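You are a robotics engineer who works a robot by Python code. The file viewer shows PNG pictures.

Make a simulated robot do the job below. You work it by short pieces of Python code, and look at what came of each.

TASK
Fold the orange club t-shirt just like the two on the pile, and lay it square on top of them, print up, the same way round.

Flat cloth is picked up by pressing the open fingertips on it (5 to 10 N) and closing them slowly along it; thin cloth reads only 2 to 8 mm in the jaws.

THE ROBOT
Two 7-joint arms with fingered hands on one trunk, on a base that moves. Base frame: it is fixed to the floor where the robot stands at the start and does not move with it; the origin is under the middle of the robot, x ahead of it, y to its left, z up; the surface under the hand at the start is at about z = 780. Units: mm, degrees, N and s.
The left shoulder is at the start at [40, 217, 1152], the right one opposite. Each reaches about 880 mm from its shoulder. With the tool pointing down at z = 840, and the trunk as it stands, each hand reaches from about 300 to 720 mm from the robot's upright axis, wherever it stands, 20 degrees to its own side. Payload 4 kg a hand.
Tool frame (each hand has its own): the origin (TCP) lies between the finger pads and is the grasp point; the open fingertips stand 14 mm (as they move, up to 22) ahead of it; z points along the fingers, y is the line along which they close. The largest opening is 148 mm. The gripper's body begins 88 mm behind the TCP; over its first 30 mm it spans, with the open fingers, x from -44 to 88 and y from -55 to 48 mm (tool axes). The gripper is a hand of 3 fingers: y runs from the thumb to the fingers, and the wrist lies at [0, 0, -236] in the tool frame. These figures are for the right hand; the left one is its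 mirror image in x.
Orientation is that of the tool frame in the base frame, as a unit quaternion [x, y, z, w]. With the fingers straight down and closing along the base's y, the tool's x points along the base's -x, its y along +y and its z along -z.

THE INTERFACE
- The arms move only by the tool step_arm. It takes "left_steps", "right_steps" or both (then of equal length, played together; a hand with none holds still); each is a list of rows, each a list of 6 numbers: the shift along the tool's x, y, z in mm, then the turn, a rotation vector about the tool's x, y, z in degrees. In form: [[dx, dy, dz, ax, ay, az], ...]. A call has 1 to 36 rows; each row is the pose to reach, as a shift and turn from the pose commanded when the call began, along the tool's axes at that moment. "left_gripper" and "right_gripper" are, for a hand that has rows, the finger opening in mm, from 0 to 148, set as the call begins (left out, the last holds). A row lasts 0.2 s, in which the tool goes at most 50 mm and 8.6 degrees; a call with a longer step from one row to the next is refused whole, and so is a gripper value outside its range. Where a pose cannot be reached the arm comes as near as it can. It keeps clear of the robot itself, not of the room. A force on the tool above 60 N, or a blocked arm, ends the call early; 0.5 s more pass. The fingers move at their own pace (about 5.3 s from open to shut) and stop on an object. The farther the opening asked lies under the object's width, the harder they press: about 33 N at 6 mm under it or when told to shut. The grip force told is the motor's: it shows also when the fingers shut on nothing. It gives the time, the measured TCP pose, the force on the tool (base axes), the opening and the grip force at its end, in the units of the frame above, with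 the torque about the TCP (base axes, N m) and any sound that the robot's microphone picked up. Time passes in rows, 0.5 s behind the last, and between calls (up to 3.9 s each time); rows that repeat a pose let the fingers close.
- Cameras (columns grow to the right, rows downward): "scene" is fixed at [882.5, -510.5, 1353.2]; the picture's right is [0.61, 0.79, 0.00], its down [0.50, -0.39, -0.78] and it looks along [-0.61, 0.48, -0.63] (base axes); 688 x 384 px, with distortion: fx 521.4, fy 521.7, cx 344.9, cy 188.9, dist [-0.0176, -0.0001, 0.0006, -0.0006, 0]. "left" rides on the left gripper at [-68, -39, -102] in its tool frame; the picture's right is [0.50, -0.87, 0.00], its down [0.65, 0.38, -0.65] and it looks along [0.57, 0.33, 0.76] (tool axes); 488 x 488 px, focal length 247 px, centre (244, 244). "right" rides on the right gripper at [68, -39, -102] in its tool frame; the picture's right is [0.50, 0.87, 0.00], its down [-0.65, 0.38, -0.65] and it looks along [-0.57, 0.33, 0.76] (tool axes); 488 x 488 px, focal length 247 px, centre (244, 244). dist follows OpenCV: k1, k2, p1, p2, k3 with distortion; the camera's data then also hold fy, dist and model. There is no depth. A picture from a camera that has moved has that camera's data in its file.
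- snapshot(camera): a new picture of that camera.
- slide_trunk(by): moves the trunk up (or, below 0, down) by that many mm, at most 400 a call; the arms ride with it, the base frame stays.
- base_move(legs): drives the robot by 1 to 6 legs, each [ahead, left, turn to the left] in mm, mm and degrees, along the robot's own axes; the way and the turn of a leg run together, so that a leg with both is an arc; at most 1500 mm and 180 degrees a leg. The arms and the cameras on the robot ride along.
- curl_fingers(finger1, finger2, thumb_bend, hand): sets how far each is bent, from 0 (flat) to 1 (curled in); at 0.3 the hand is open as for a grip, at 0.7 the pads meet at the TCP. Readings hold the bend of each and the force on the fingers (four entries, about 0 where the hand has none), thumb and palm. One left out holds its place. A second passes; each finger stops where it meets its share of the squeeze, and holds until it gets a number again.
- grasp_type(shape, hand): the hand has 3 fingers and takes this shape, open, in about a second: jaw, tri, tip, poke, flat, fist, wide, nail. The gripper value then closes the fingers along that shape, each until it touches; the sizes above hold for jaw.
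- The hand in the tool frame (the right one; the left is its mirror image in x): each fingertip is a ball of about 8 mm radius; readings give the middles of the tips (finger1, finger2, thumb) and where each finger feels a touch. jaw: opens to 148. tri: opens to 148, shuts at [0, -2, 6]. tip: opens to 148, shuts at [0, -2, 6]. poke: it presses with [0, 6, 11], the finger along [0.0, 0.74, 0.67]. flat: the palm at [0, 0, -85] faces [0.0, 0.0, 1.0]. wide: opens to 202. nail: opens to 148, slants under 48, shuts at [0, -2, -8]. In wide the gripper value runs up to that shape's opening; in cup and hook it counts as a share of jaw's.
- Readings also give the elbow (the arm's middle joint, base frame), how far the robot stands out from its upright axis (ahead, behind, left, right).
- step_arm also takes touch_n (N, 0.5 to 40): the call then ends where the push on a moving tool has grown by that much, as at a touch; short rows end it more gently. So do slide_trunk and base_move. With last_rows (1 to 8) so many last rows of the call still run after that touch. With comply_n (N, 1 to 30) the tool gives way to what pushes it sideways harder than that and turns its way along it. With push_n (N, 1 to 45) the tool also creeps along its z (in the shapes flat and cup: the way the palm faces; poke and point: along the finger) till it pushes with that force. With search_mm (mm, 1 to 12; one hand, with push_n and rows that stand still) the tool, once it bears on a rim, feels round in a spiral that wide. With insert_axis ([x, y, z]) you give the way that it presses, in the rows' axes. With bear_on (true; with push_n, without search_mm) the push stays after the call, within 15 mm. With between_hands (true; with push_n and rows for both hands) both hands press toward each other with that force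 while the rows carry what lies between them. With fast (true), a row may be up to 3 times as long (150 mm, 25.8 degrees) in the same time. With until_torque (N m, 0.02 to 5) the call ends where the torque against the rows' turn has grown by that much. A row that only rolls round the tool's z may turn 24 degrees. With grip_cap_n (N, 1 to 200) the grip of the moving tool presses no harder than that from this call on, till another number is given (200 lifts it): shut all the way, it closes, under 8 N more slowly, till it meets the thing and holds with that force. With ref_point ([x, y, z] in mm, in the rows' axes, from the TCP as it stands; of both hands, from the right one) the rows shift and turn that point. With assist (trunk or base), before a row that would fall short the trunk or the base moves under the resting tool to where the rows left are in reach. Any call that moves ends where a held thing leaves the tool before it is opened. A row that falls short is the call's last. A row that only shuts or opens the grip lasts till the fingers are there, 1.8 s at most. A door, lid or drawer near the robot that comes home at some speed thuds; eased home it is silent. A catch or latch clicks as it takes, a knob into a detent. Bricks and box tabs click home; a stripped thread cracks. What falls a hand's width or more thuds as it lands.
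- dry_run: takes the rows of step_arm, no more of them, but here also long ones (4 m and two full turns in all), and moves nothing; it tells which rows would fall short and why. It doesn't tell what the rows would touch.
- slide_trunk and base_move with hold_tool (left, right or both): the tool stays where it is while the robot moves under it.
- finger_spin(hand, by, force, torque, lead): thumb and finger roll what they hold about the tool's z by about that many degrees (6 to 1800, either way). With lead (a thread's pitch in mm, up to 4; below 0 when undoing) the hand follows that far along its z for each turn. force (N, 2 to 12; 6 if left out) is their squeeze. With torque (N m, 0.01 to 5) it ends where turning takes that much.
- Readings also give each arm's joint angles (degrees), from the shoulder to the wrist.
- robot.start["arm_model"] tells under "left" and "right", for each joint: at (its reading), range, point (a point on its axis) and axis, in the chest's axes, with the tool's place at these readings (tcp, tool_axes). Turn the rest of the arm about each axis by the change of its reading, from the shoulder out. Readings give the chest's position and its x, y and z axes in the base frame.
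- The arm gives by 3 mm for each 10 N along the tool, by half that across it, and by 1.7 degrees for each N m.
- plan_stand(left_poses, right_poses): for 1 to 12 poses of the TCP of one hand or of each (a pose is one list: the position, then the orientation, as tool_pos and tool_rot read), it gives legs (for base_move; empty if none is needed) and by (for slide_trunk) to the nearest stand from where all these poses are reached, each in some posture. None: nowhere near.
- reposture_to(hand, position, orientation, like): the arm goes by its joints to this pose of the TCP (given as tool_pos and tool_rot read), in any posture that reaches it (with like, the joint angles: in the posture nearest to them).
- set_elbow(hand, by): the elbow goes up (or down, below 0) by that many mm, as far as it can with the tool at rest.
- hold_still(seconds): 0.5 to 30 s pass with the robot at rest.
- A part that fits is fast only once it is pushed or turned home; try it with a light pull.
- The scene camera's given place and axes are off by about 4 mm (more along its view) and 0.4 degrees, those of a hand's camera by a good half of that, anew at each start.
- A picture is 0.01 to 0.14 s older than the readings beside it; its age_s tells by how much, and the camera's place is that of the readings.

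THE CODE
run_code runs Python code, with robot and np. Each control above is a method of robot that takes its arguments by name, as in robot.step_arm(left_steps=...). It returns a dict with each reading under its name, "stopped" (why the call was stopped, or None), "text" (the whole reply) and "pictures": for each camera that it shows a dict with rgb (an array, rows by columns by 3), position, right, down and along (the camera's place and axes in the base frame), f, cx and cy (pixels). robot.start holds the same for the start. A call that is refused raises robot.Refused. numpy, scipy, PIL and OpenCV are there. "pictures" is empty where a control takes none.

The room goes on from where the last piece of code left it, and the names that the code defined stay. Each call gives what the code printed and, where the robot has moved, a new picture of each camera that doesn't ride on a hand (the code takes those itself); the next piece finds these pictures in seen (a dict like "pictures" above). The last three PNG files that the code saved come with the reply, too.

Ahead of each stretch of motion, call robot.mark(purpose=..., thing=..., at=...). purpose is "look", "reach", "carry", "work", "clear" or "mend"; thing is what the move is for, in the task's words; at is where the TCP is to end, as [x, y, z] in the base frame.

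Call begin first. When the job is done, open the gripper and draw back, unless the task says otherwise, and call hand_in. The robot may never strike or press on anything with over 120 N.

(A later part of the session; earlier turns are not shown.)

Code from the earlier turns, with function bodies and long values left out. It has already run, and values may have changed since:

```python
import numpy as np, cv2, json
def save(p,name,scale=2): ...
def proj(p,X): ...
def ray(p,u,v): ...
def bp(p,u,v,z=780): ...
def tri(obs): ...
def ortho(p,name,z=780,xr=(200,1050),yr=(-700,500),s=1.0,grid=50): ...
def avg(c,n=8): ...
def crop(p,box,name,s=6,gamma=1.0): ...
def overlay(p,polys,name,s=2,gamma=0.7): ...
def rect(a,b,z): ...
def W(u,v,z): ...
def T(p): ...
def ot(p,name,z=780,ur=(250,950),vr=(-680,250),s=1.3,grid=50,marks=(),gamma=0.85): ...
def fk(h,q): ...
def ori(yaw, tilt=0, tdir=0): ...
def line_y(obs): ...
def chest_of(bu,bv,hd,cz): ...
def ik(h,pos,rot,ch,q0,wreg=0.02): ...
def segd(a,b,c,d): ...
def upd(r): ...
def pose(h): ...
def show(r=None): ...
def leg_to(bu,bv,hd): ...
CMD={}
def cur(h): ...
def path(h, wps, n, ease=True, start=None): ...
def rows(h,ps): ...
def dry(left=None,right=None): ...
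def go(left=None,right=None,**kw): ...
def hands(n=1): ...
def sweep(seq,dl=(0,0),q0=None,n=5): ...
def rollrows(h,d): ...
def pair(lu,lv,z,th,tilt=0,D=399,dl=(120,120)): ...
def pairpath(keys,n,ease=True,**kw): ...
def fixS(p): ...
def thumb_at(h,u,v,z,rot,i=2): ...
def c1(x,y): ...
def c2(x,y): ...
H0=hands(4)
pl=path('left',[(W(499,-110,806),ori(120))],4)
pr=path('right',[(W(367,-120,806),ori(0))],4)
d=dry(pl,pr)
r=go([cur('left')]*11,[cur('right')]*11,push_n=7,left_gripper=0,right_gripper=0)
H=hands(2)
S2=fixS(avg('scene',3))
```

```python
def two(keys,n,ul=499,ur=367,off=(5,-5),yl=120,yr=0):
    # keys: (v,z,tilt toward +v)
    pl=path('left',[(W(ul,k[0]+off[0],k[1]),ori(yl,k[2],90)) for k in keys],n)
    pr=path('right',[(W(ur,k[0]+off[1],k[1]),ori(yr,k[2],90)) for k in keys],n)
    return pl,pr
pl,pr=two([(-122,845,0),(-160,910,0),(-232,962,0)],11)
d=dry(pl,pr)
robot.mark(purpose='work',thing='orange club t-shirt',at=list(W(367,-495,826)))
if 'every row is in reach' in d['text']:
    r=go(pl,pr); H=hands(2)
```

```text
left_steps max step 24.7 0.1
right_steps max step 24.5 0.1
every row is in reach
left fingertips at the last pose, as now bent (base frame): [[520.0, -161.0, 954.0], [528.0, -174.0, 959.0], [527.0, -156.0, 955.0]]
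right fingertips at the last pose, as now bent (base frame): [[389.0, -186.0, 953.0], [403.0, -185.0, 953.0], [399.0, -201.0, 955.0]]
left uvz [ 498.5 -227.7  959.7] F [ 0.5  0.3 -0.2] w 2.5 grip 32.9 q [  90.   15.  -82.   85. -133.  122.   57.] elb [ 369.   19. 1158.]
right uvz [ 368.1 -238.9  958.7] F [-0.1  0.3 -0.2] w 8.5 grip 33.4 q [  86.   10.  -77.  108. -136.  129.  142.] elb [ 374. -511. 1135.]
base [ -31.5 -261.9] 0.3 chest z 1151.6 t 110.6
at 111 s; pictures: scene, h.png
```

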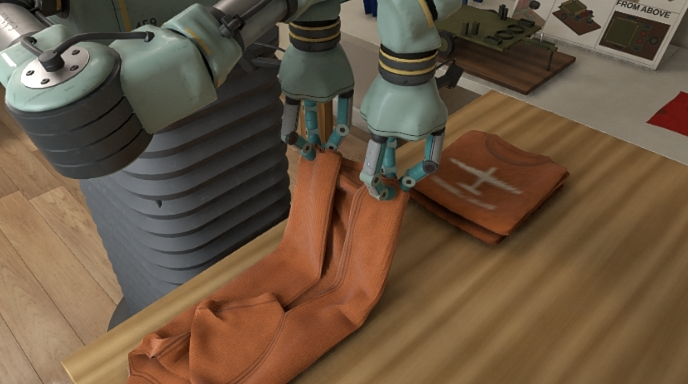

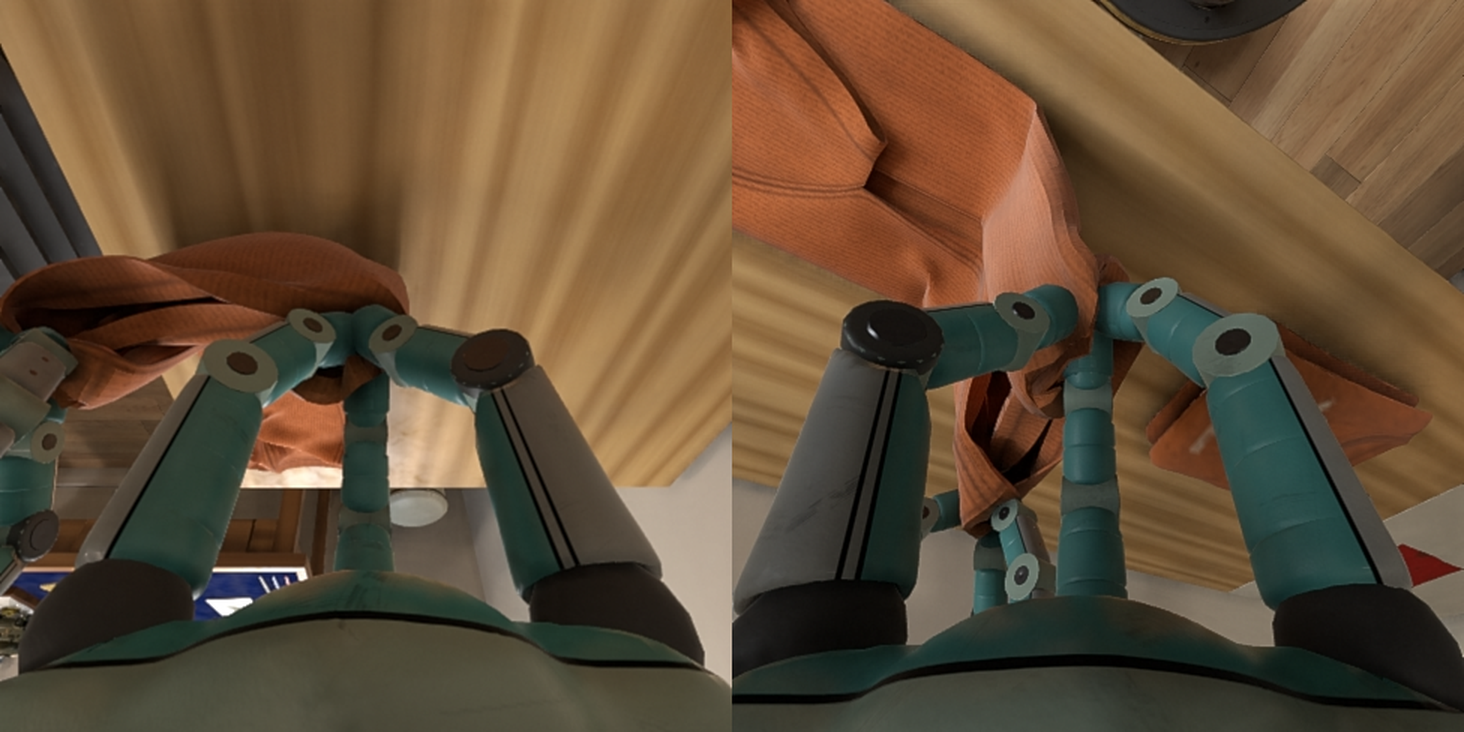

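```python
r=upd(robot.base_move(legs=[leg_to(-31.5,-425,0.3)])); CMD.clear(); show(r)
H=hands(2); S2=fixS(avg('scene',3)); ot(S2,'b.png',z=790,ur=(280,680),vr=(-650,0),s=1.8)
```

```text
left uvz [ 498.  -391.6  959.6] F [ 0.3  0.4 -0.1] w 2.5 grip 32.5 q [  90.   15.  -82.   85. -133.  122.   57.] elb [ 369. -143. 1158.]
right uvz [ 367.2 -402.5  959.2] F [-0.3  0.5  0.1] w 8.5 grip 32.8 q [  86.   10.  -77.  108. -136.  129.  142.] elb [ 373. -674. 1136.]
base [ -32.2 -425.5] 0.2 chest z 1151.6 t 112.7
at 113 s; pictures: scene, h.png, b.png
```

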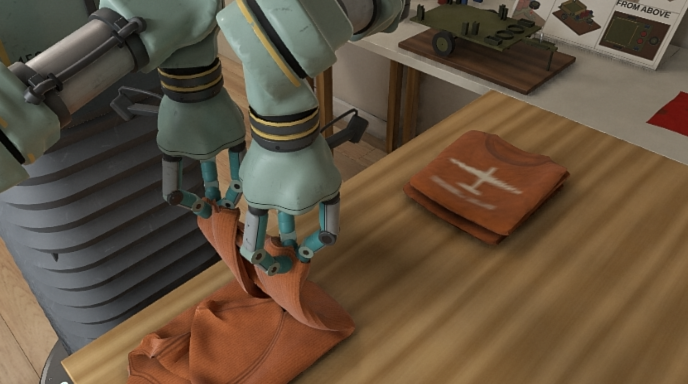

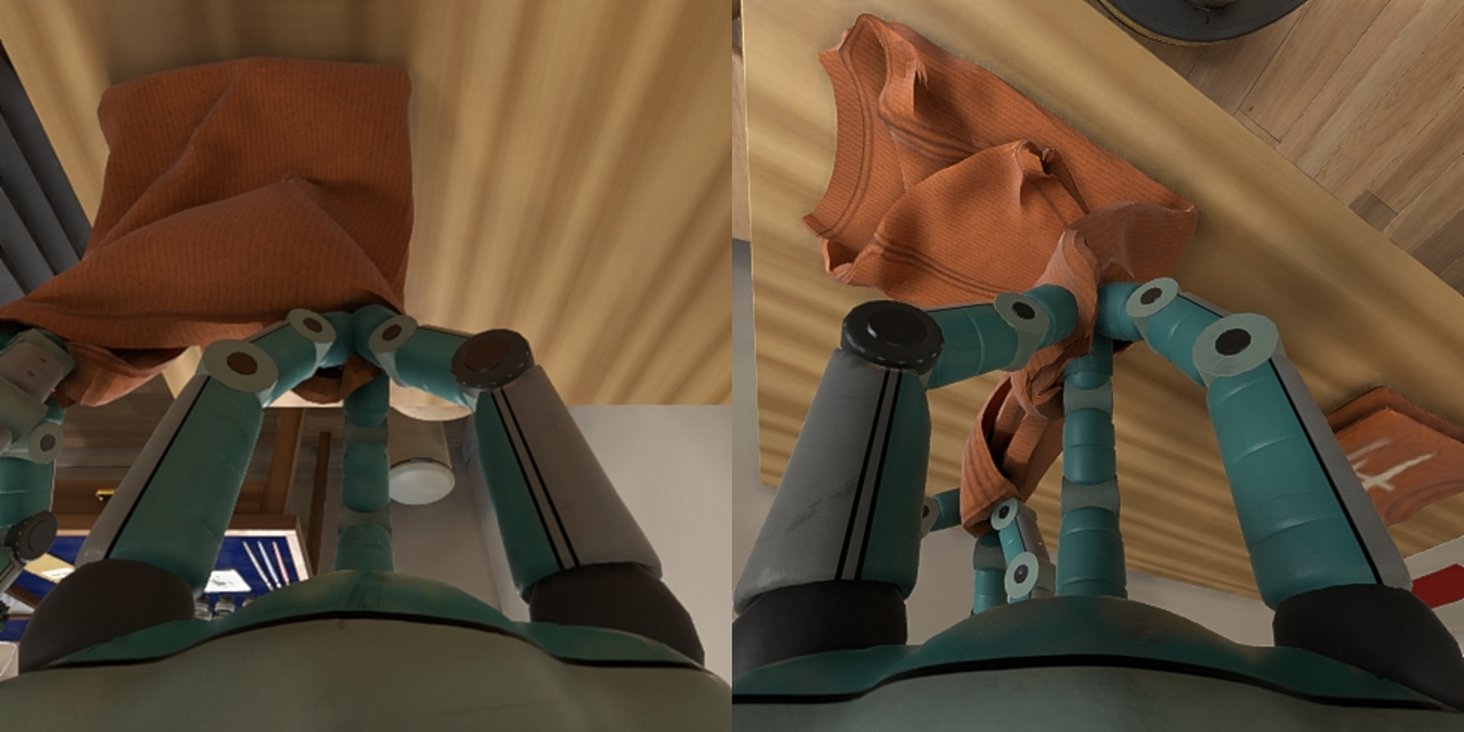

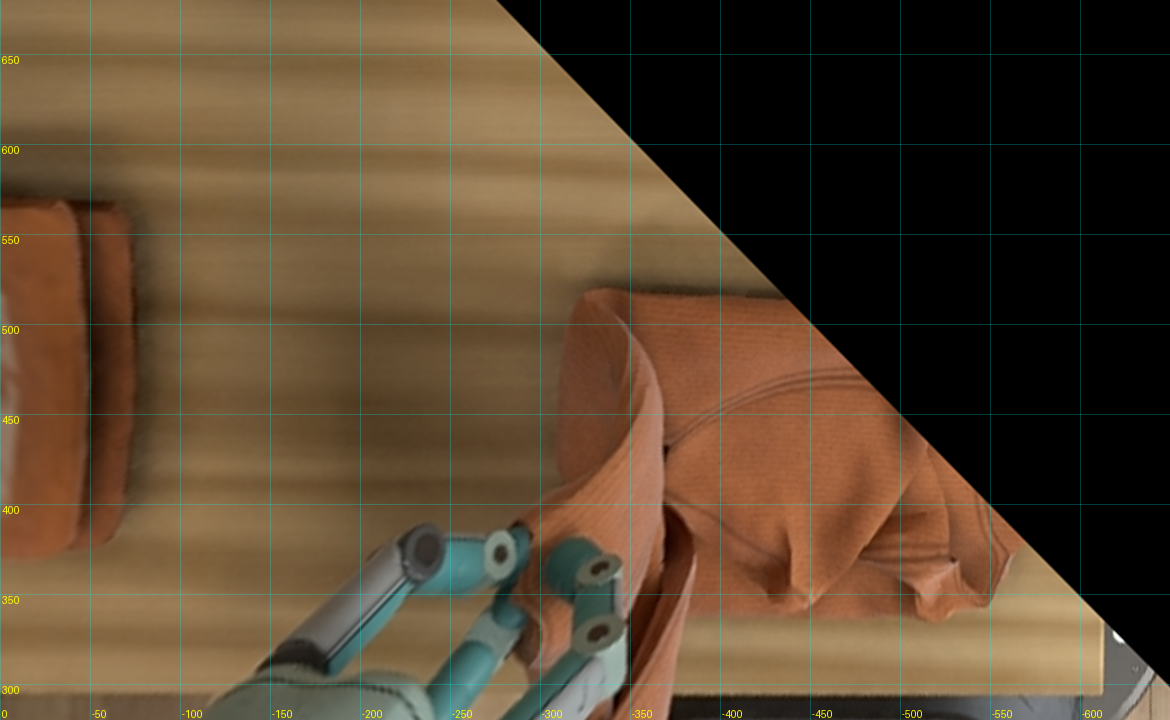

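```python
H=hands(6)
ot(H['right'],'a.png',z=790,ur=(300,580),vr=(-640,-280),s=3,grid=25)
ot(H['left'],'b.png',z=792,ur=(300,580),vr=(-640,-280),s=3,grid=25)
crop(H['right'],(30,0,220,210),'c.png',5,0.7)
```

```text
at 113 s; pictures: a.png, b.png, c.png
```

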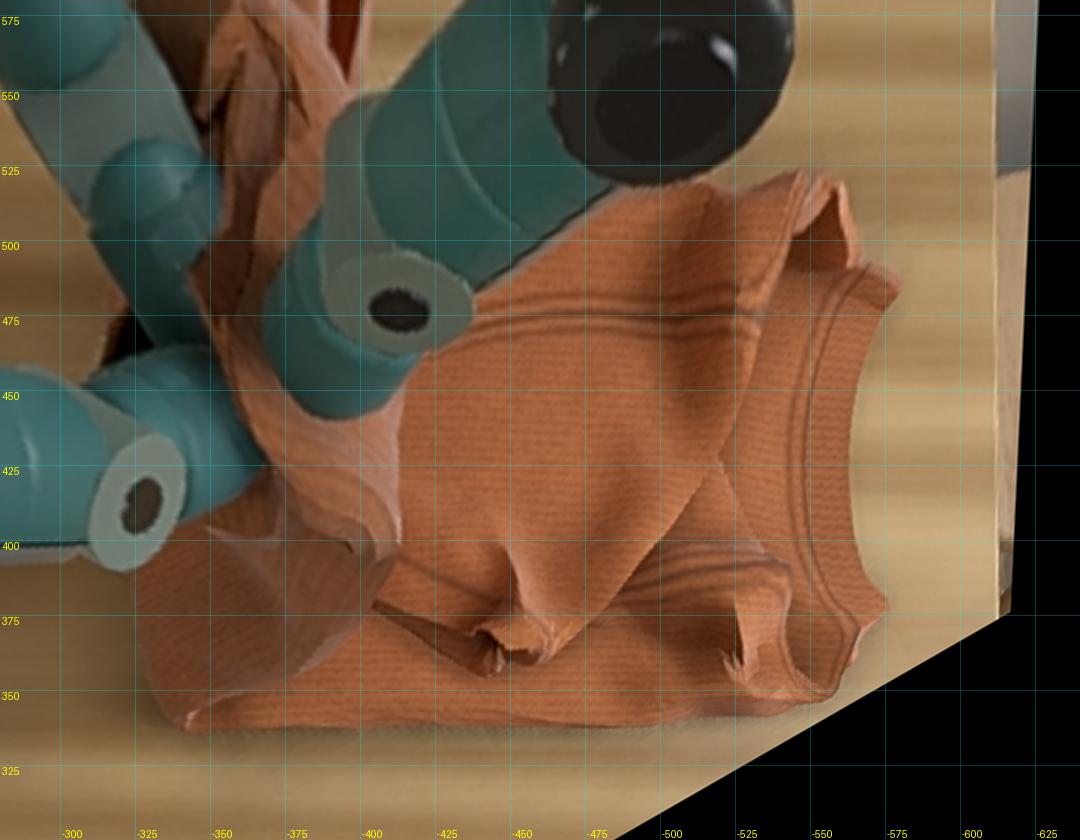

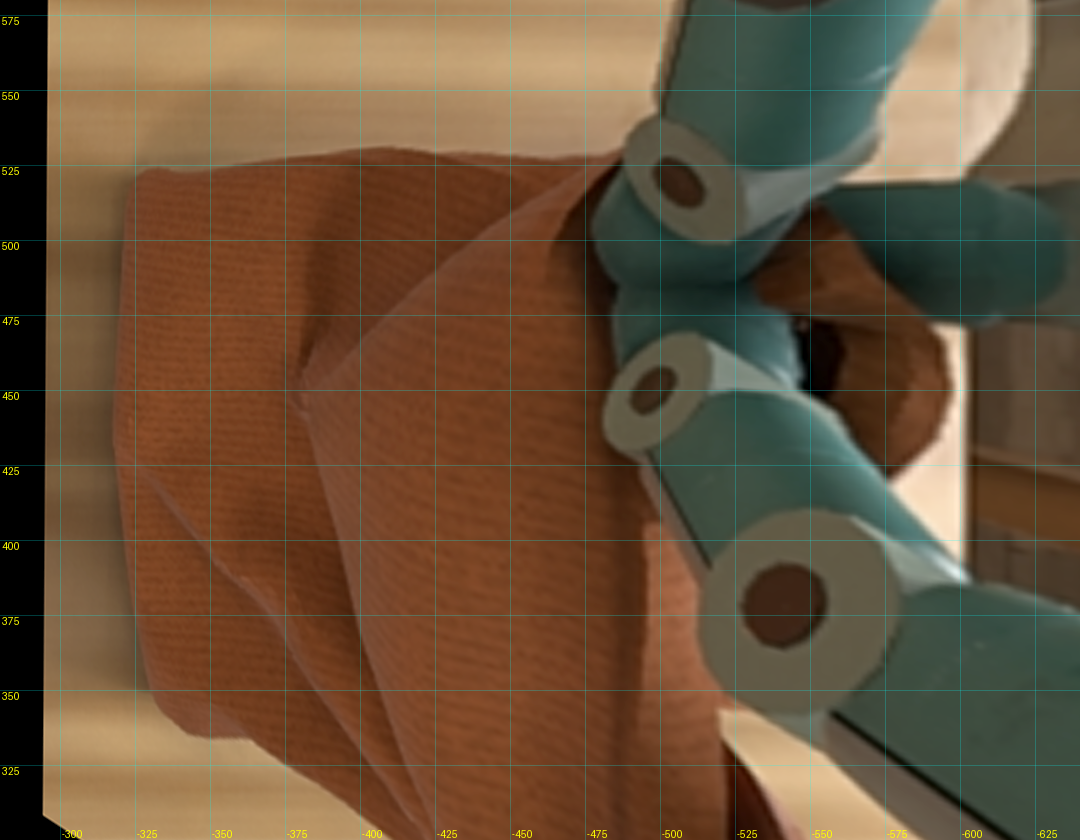

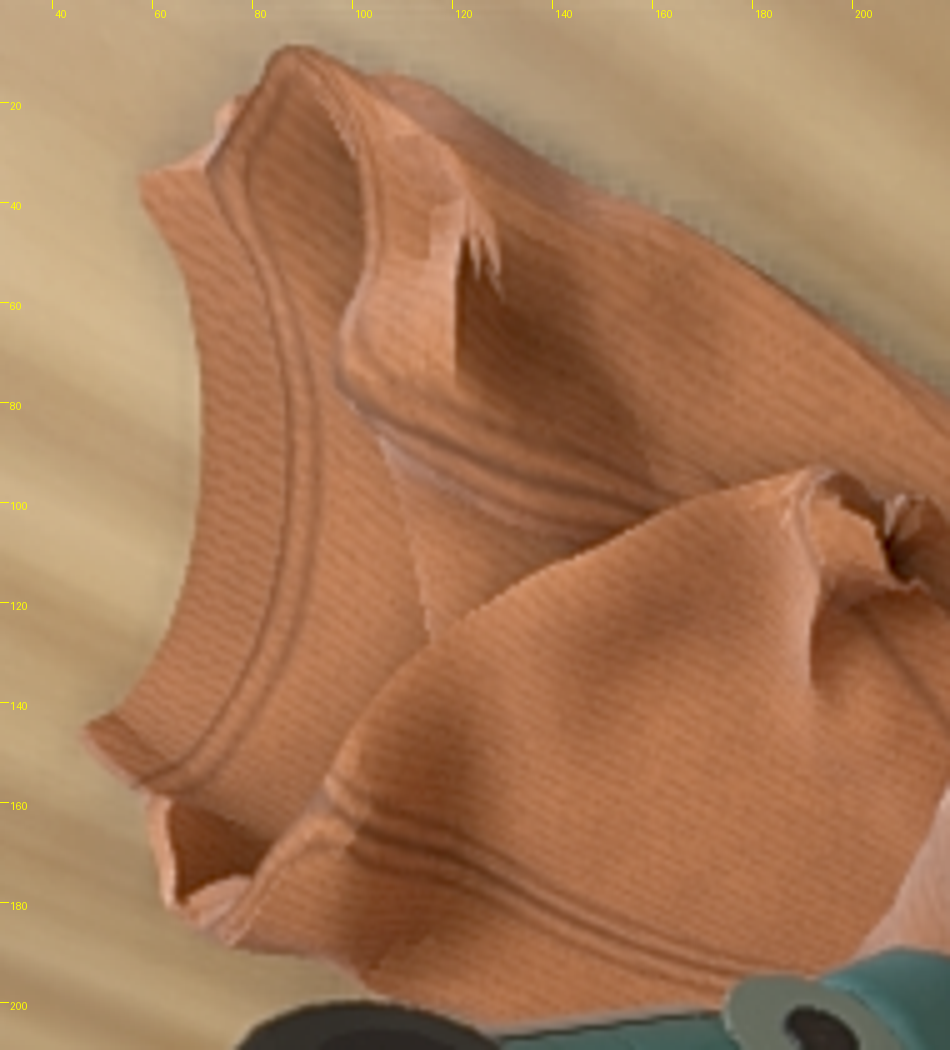

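```python
pl,pr=two([(-455,920,0),(-495,865,0),(-510,832,0)],10,ul=498,ur=365)
d=dry(pl,pr)
robot.mark(purpose='work',thing='orange club t-shirt',at=list(pr[-1][0]))
if 'every row is in reach' in d['text']:
    r=go(pl,pr); H=hands(3); S2=fixS(avg('scene',3)); ot(S2,'b.png',z=800,ur=(300,580),vr=(-640,-280),s=3,grid=25)
```

```text
left_steps max step 22.0 0.1
right_steps max step 22.0 0.2
every row is in reach
left fingertips at the last pose, as now bent (base frame): [[557.0, -435.0, 826.0], [565.0, -447.0, 831.0], [564.0, -429.0, 827.0]]
right fingertips at the last pose, as now bent (base frame): [[424.0, -459.0, 826.0], [437.0, -459.0, 826.0], [434.0, -474.0, 828.0]]
left uvz [ 497.6 -504.5  831.8] F [0.3 0.2 0.6] w 2.5 grip 32.9 q [  78.   -3.  -85.   66. -139.  109.   63.] elb [ 363. -255. 1078.]
right uvz [ 364.8 -515.2  832.4] F [-0.1  0.4  0.6] w 8.5 grip 32.7 q [  72.   29.  -84.  120. -144.  118.  140.] elb [ 328. -791. 1053.]
base [ -32.2 -425.3] 0.2 chest z 1151.6 t 115.7
at 116 s; pictures: scene, h.png, b.png
```

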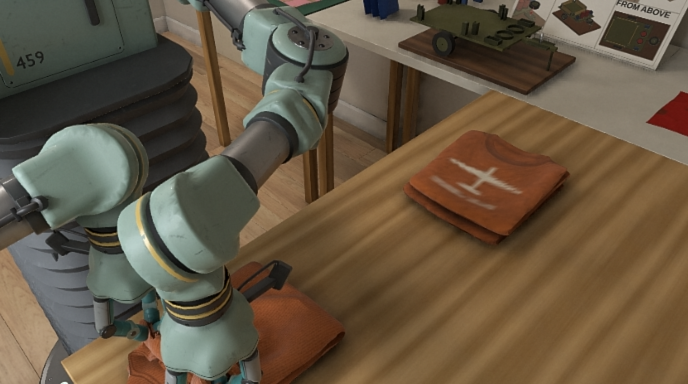

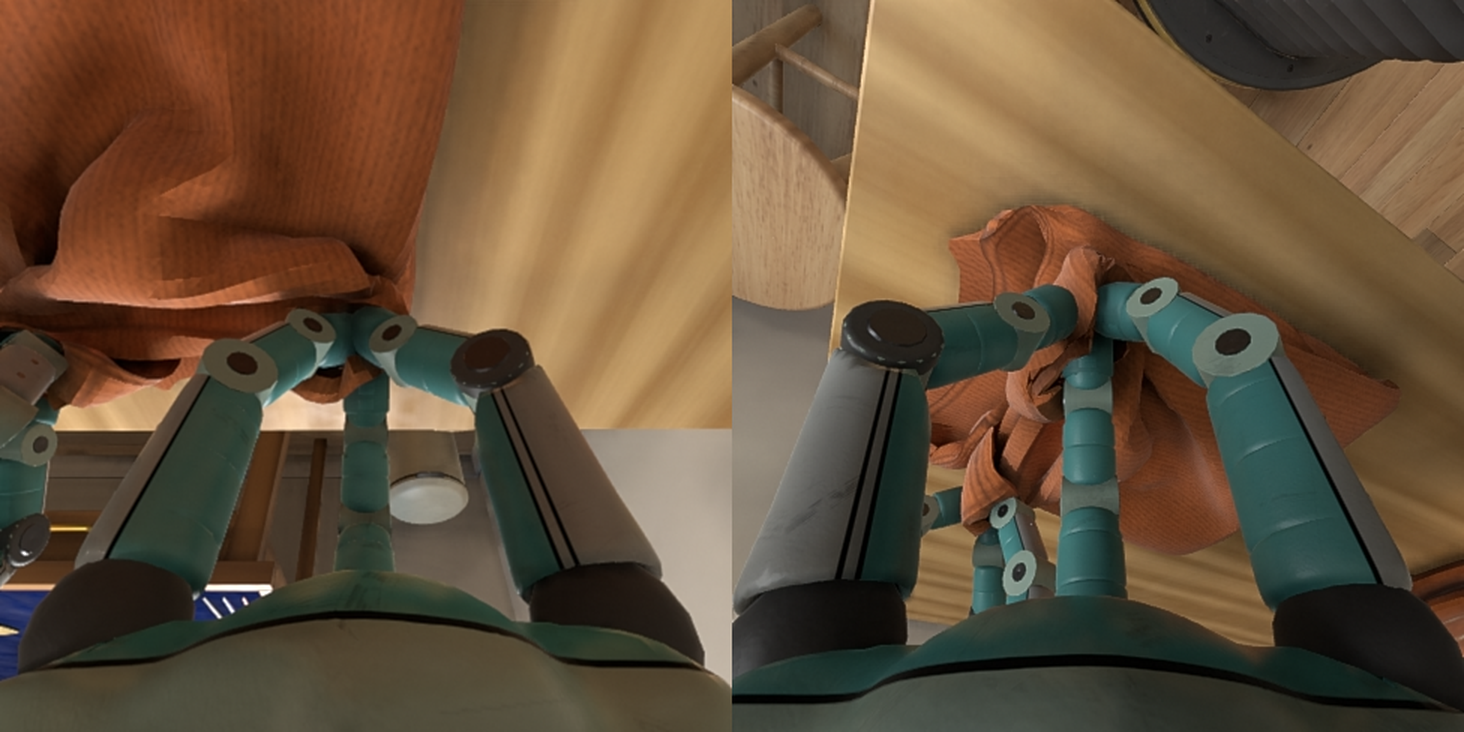

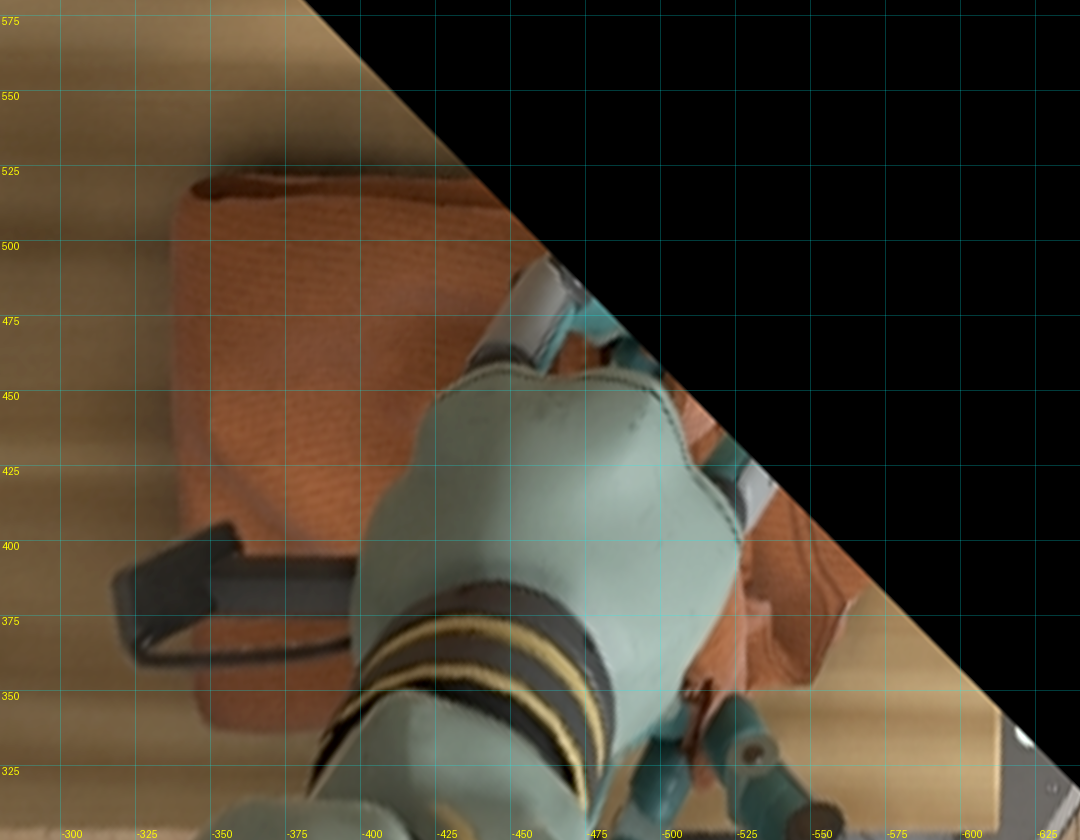

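```python
robot.mark(purpose='clear',thing='orange club t-shirt',at=list(W(368,-450,900)))
l1=(W(499,-503,829),ori(120)); r1=(W(365,-508,829),ori(0))
pl=path('left',[l1],2)+[l1]*4; pr=path('right',[r1],2)+[r1]*4
pl+=path('left',[(W(499,-503,865),ori(120)),(W(499,-445,905),ori(120))],7,start=l1)
pr+=path('right',[(W(365,-508,865),ori(0)),(W(365,-450,905),ori(0))],7,start=r1)
r=go(pl,pr,left_gripper=36,right_gripper=36); H=hands(4)
ot(H['left'],'a.png',z=810,ur=(300,580),vr=(-640,-280),s=3,grid=25); ot(H['right'],'b.png',z=810,ur=(300,580),vr=(-640,-280),s=3,grid=25)
```

```text
left uvz [ 498.8 -443.4  905.3] F [ 0.4 -0.1 -0.4] w 24.1 grip 0.1 q [  85.    7.  -83.   78. -136.  117.   61.] elb [ 373. -191. 1123.]
right uvz [ 365.1 -449.4  905.2] F [ 0.1  0.1 -0.1] w 35.7 grip 0.0 q [  80.   18.  -80.  116. -139.  125.  143.] elb [ 361. -724. 1098.]
base [ -32.2 -425.3] 0.2 chest z 1151.9 t 119.0
at 119 s; pictures: scene, h.png, a.png, b.png
```

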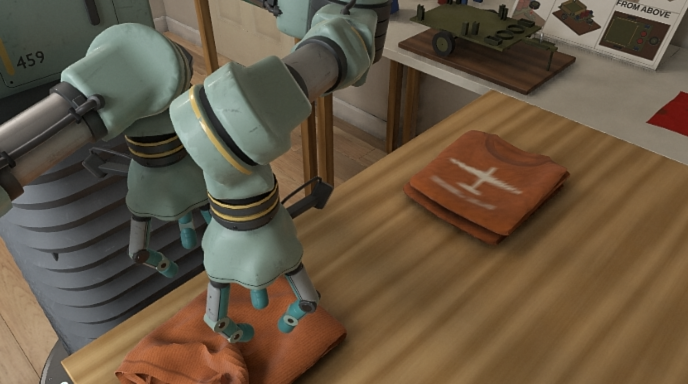

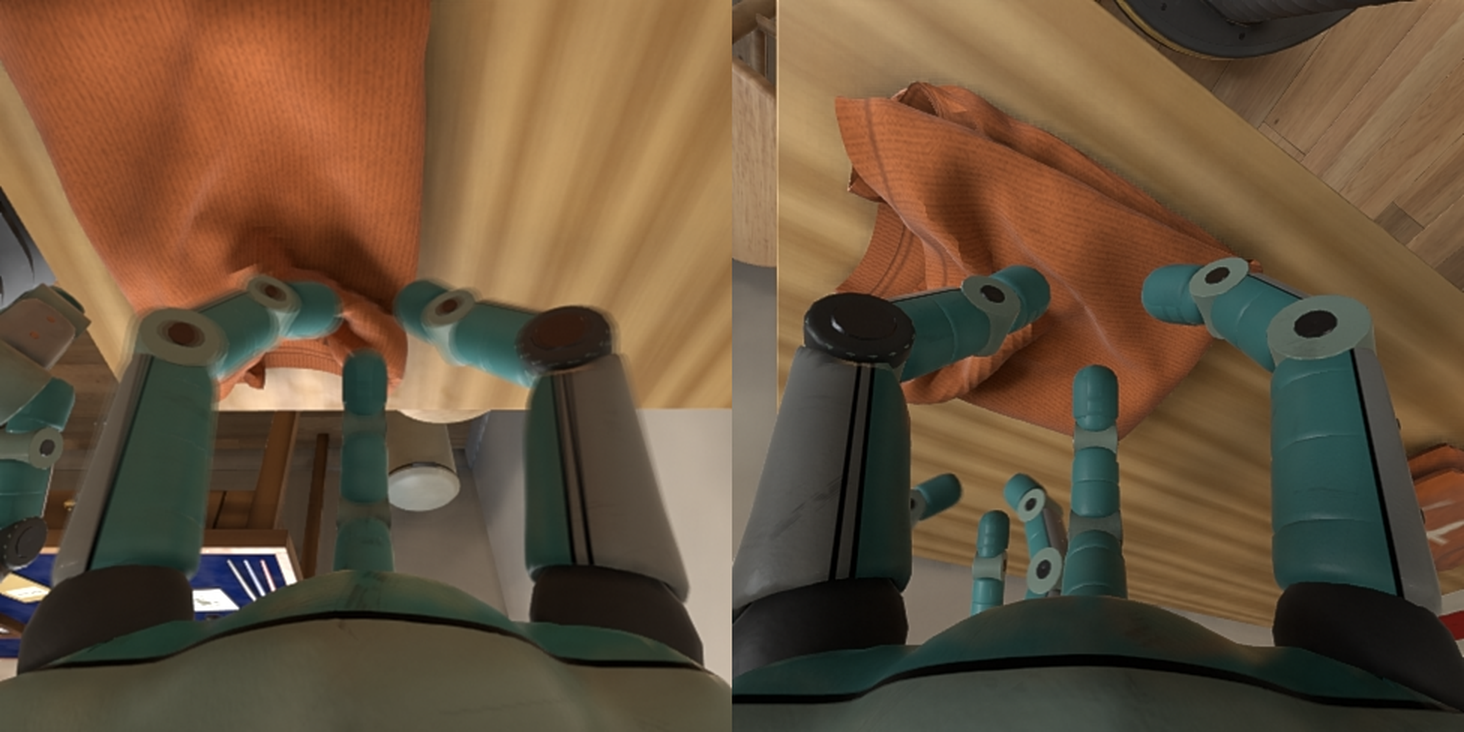

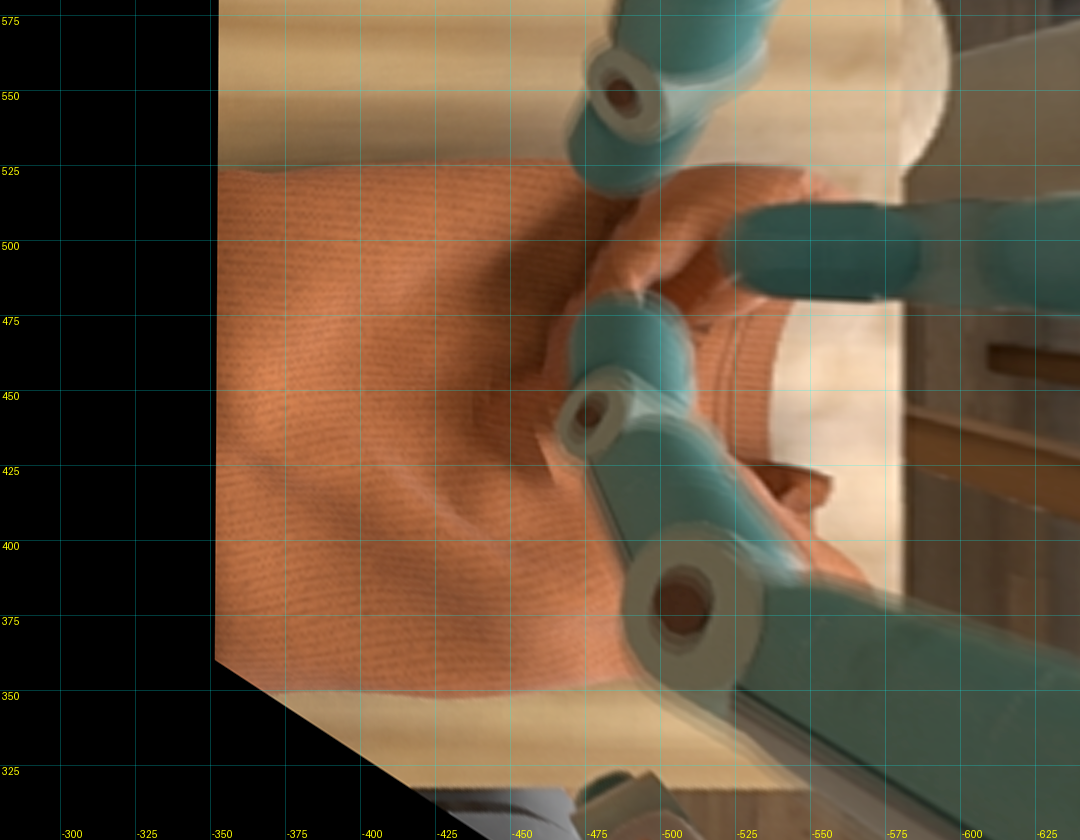

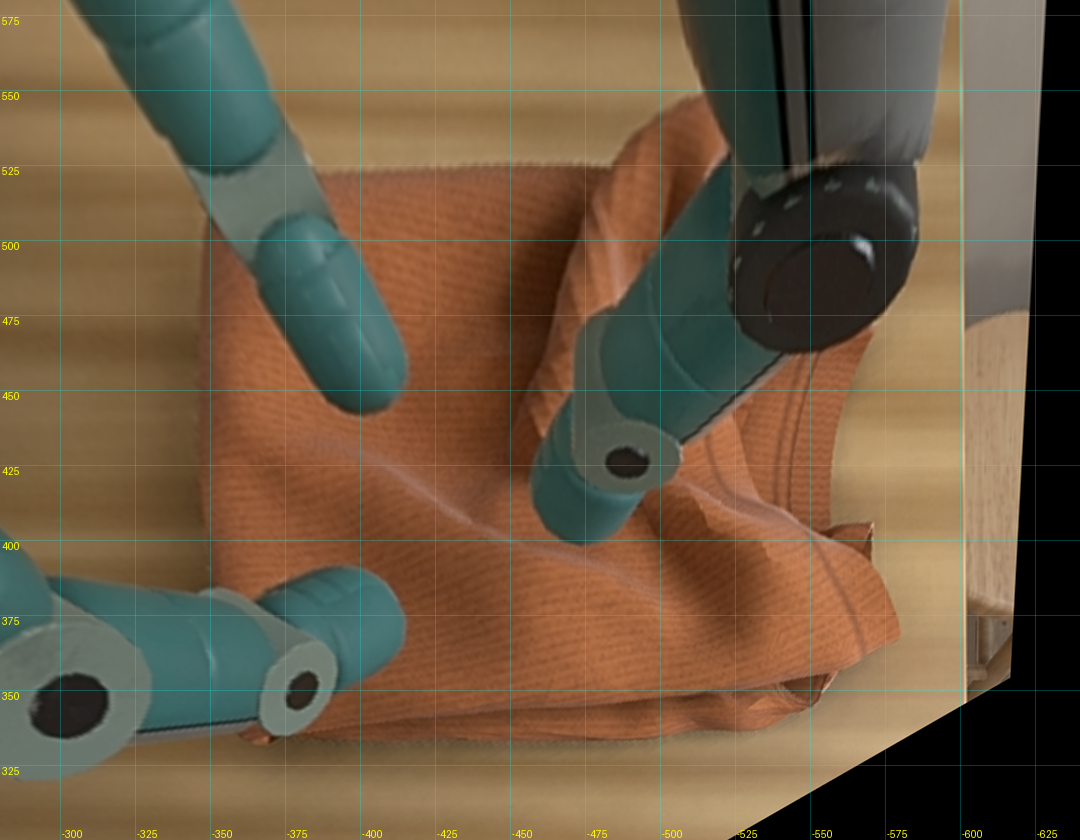

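```python
H=hands(6); S2=fixS(avg('scene',6))
crop(S2,(105,270,360,384),'a.png',5,0.7)
crop(H['left'],(90,100,310,290),'b.png',5,0.7)
crop(H['right'],(55,40,370,310),'c.png',3,0.7)
r=upd(robot.snapshot(camera='left')); print(r['text'][:300]); print(r.keys())
```

```text
taken
dict_keys(['stopped', 'text', 'taken', 'pictures'])
at 120 s; pictures: a.png, b.png, c.png
```

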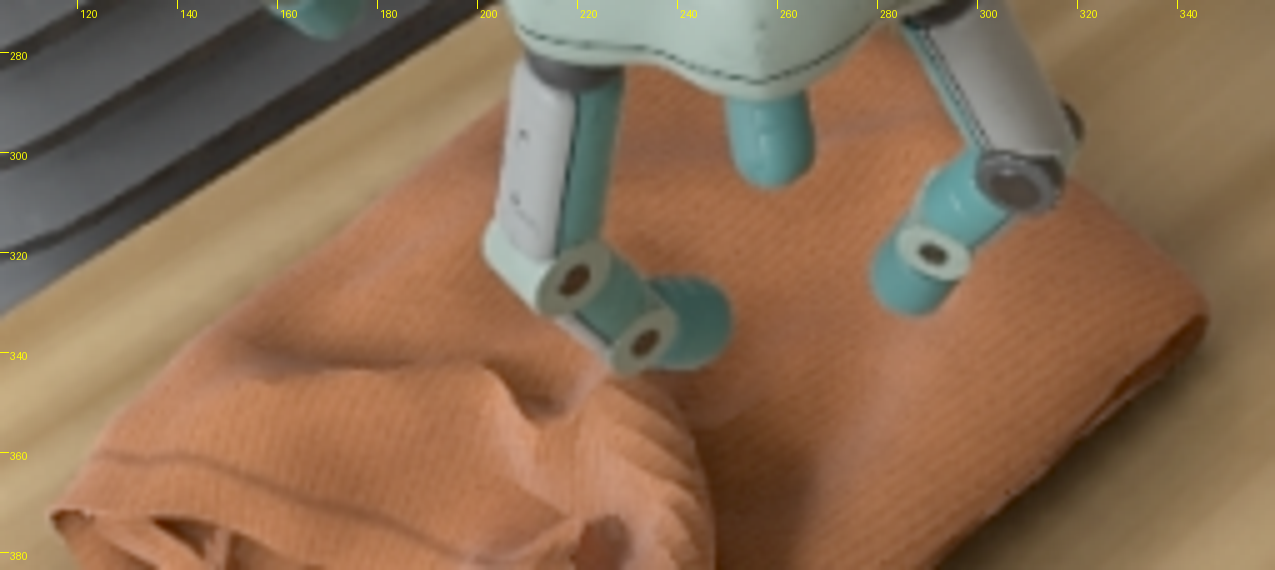

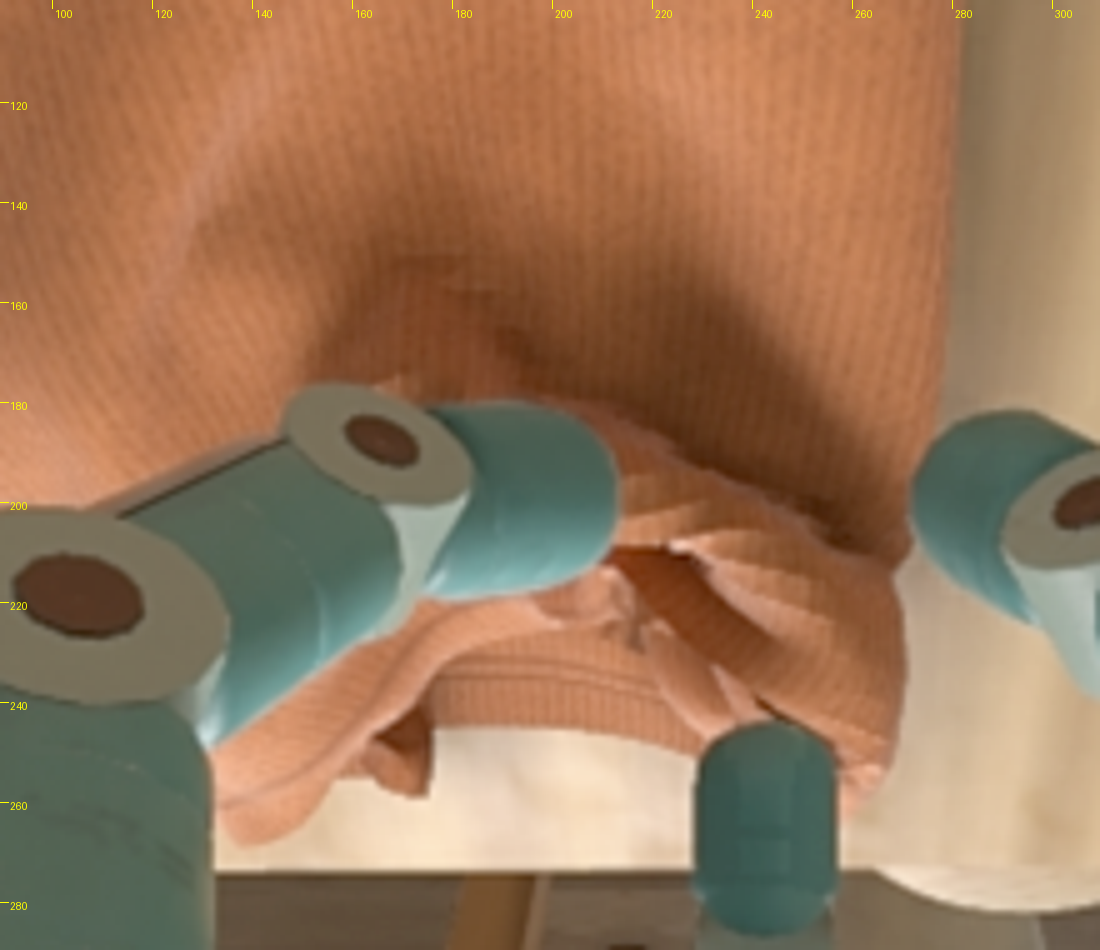

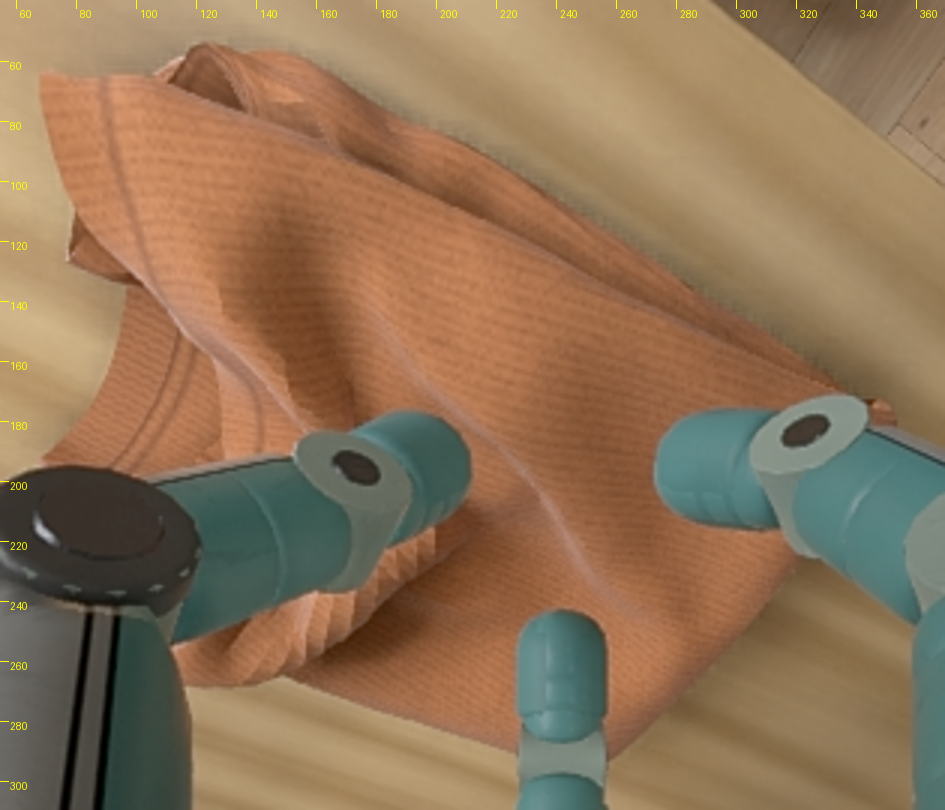

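```python
ro=ori(120,20,270); mid=np.array([0,-26,6])*0.5+np.array([-22.5,13,6])*0.5
print('trailing tips',[T(ro.apply(t)) for t in ([0,-26,6],[-22.5,13,6],[22.5,13,6])])
def tips_at(u,v,z,rot): return (W(u,v,z)-rot.apply(mid),rot)
p1=path('left',[tips_at(480,-428,865,ro),tips_at(480,-436,814,ro)],7)
p2=path('left',[tips_at(481,-500,813,ro),tips_at(482,-566,810,ro)],13,start=p1[-1])
p3=path('left',[tips_at(482,-570,860,ro),(W(495,-440,915),ori(120,8,270)),(W(499,-350,905),ori(120))],12,start=p2[-1])
pr=path('right',[(W(338,-350,905),ori(0))],7); pr+=[pr[-1]]*25
d=dry(p1+p2+p3,pr)
robot.mark(purpose='mend',thing='orange club t-shirt',at=list(p2[-1][0]))
if 'every row is in reach' in d['text']:
    r=go(p1+p2+p3,pr); H=hands(4)
    ot(H['left'],'a.png',z=808,ur=(300,580),vr=(-640,-280),s=3,grid=25); ot(H['right'],'b.png',z=808,ur=(300,580),vr=(-640,-280),s=3,grid=25)
```

```text
trailing tips [array([ 22.5,  10.2, -10.1]), array([-22.5,  10.2, -10.1]), array([ -0. , -26.5,   3.2])]
left_steps max step 36.9 6.0
right_steps max step 18.4 0.0
every row is in reach
left fingertips at the last pose, as now bent (base frame): [[518.0, -266.0, 899.0], [546.0, -302.0, 899.0], [563.0, -261.0, 899.0]]
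right fingertips at the last pose, as now bent (base frame): [[358.0, -290.0, 899.0], [404.0, -283.0, 899.0], [386.0, -325.0, 899.0]]
left uvz [ 499.2 -348.6  905.2] F [0.5 0.1 0.2] w 34.8 grip 0.1 q [  91.   21.  -94.   89. -121.  104.   65.] elb [ 359. -104. 1163.]
right uvz [ 337.6 -348.9  904.4] F [0.  0.1 0.1] w 35.7 grip 0.0 q [  80.    2.  -82.  107. -142.  126.  150.] elb [ 370. -623. 1095.]
base [ -32.2 -425.3] 0.2 chest z 1155.9 t 128.1
at 128 s; pictures: scene, h.png, a.png, b.png
```

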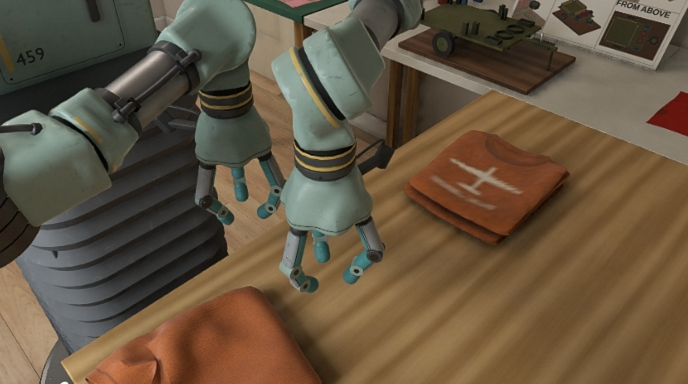

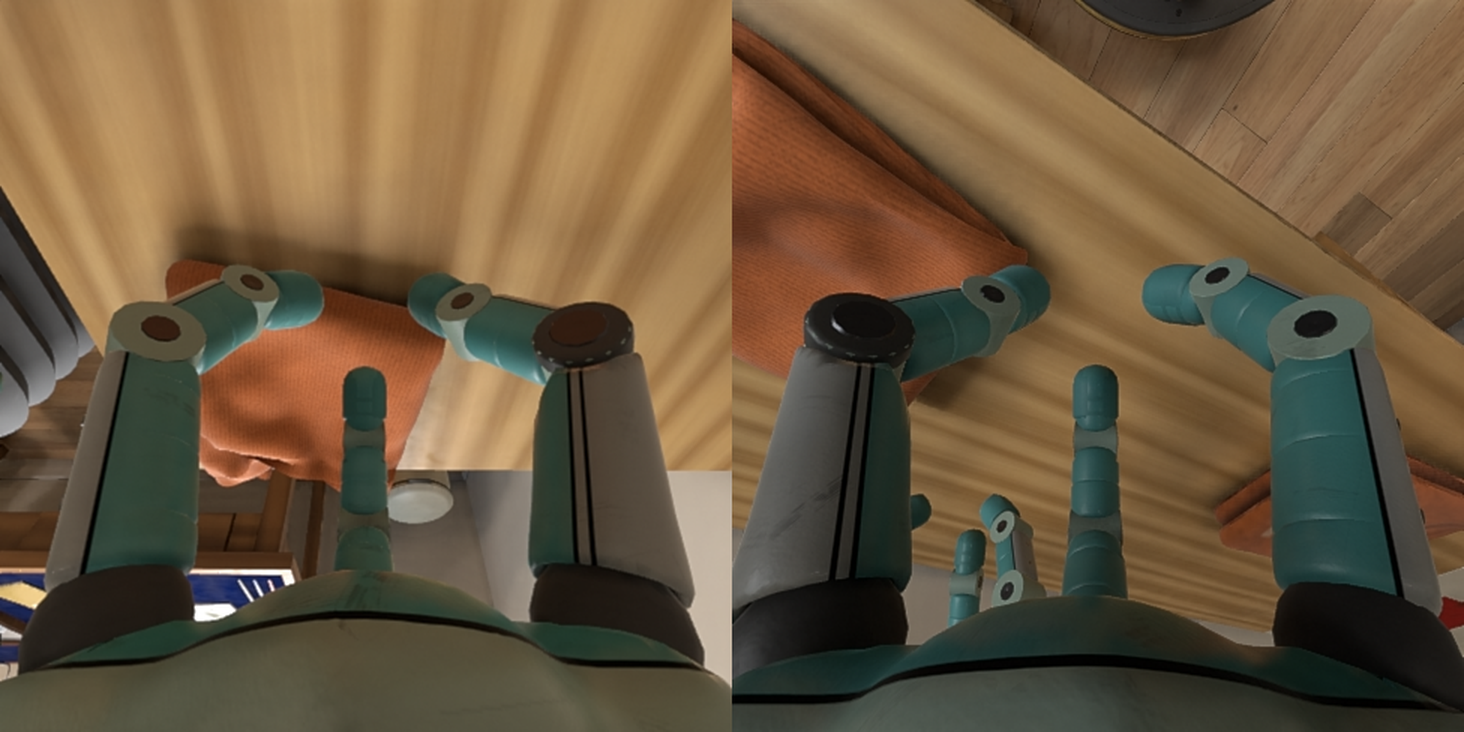

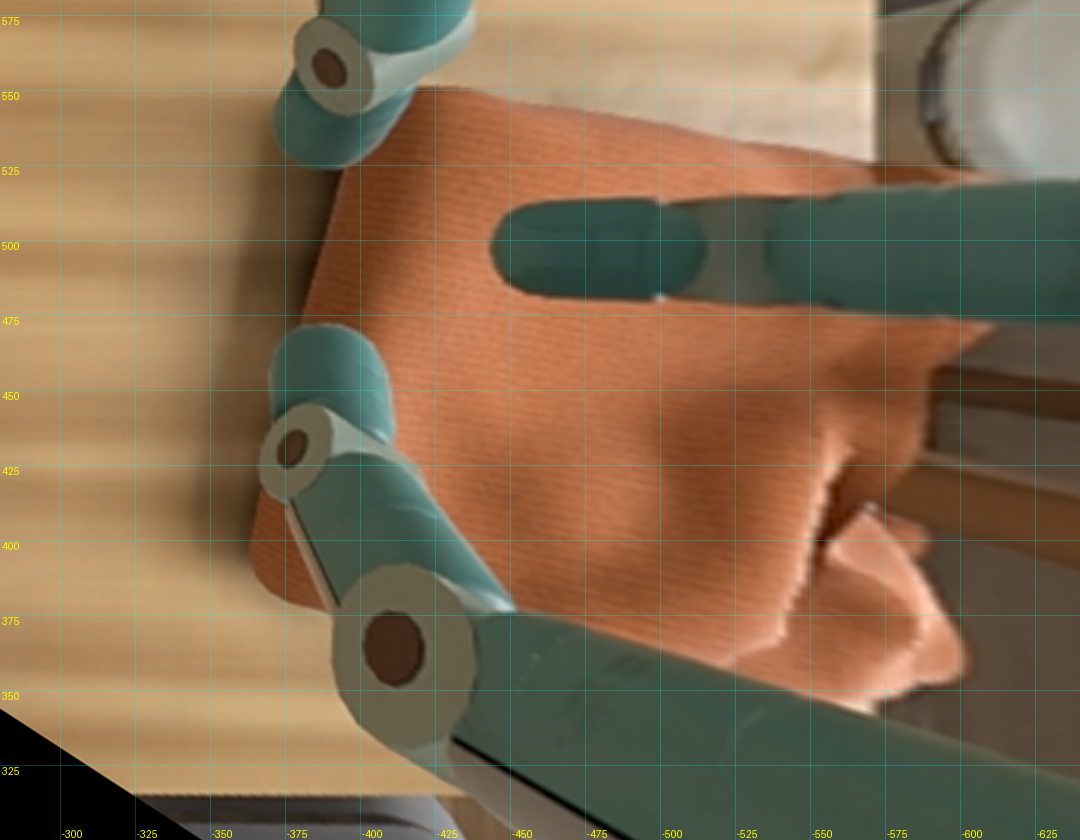

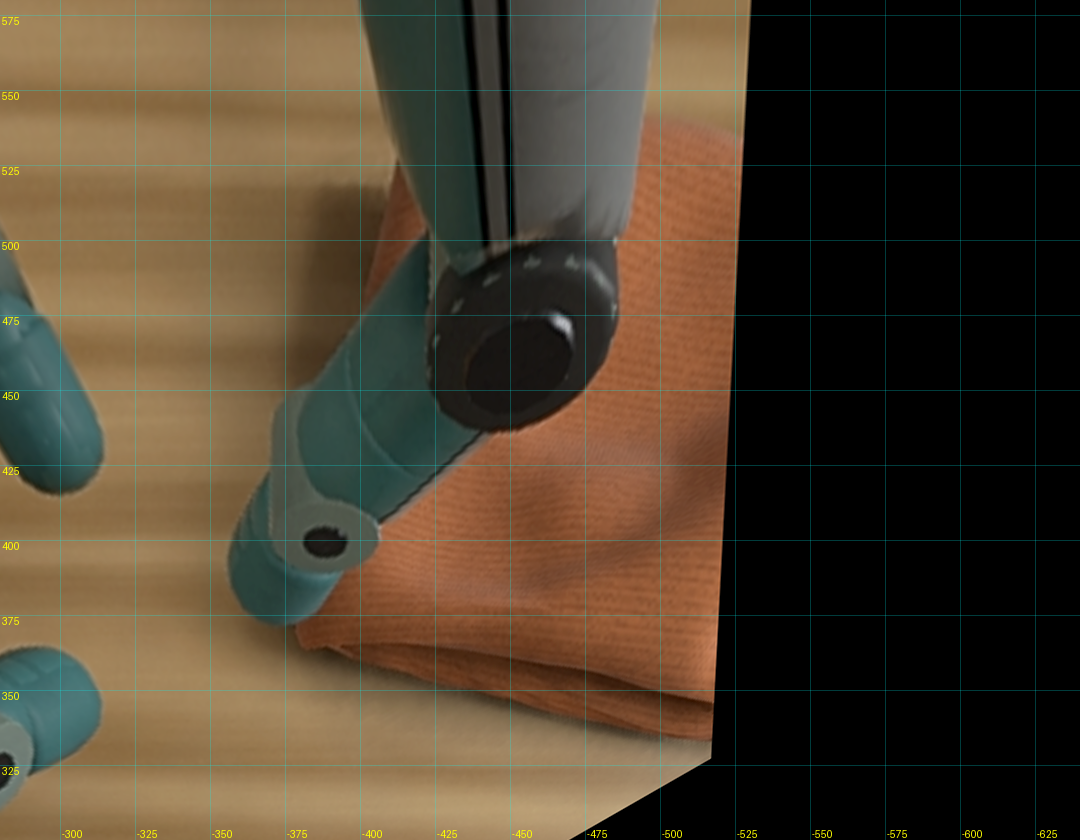

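```python
H=hands(6); S2=fixS(avg('scene',6))
crop(S2,(55,270,340,384),'a.png',4,0.7)
crop(H['left'],(100,160,310,340),'b.png',5,0.7)
ot(S2,'c.png',z=805,ur=(280,580),vr=(-680,-300),s=3,grid=25)
```

```text
at 128 s; pictures: a.png, b.png, c.png
```

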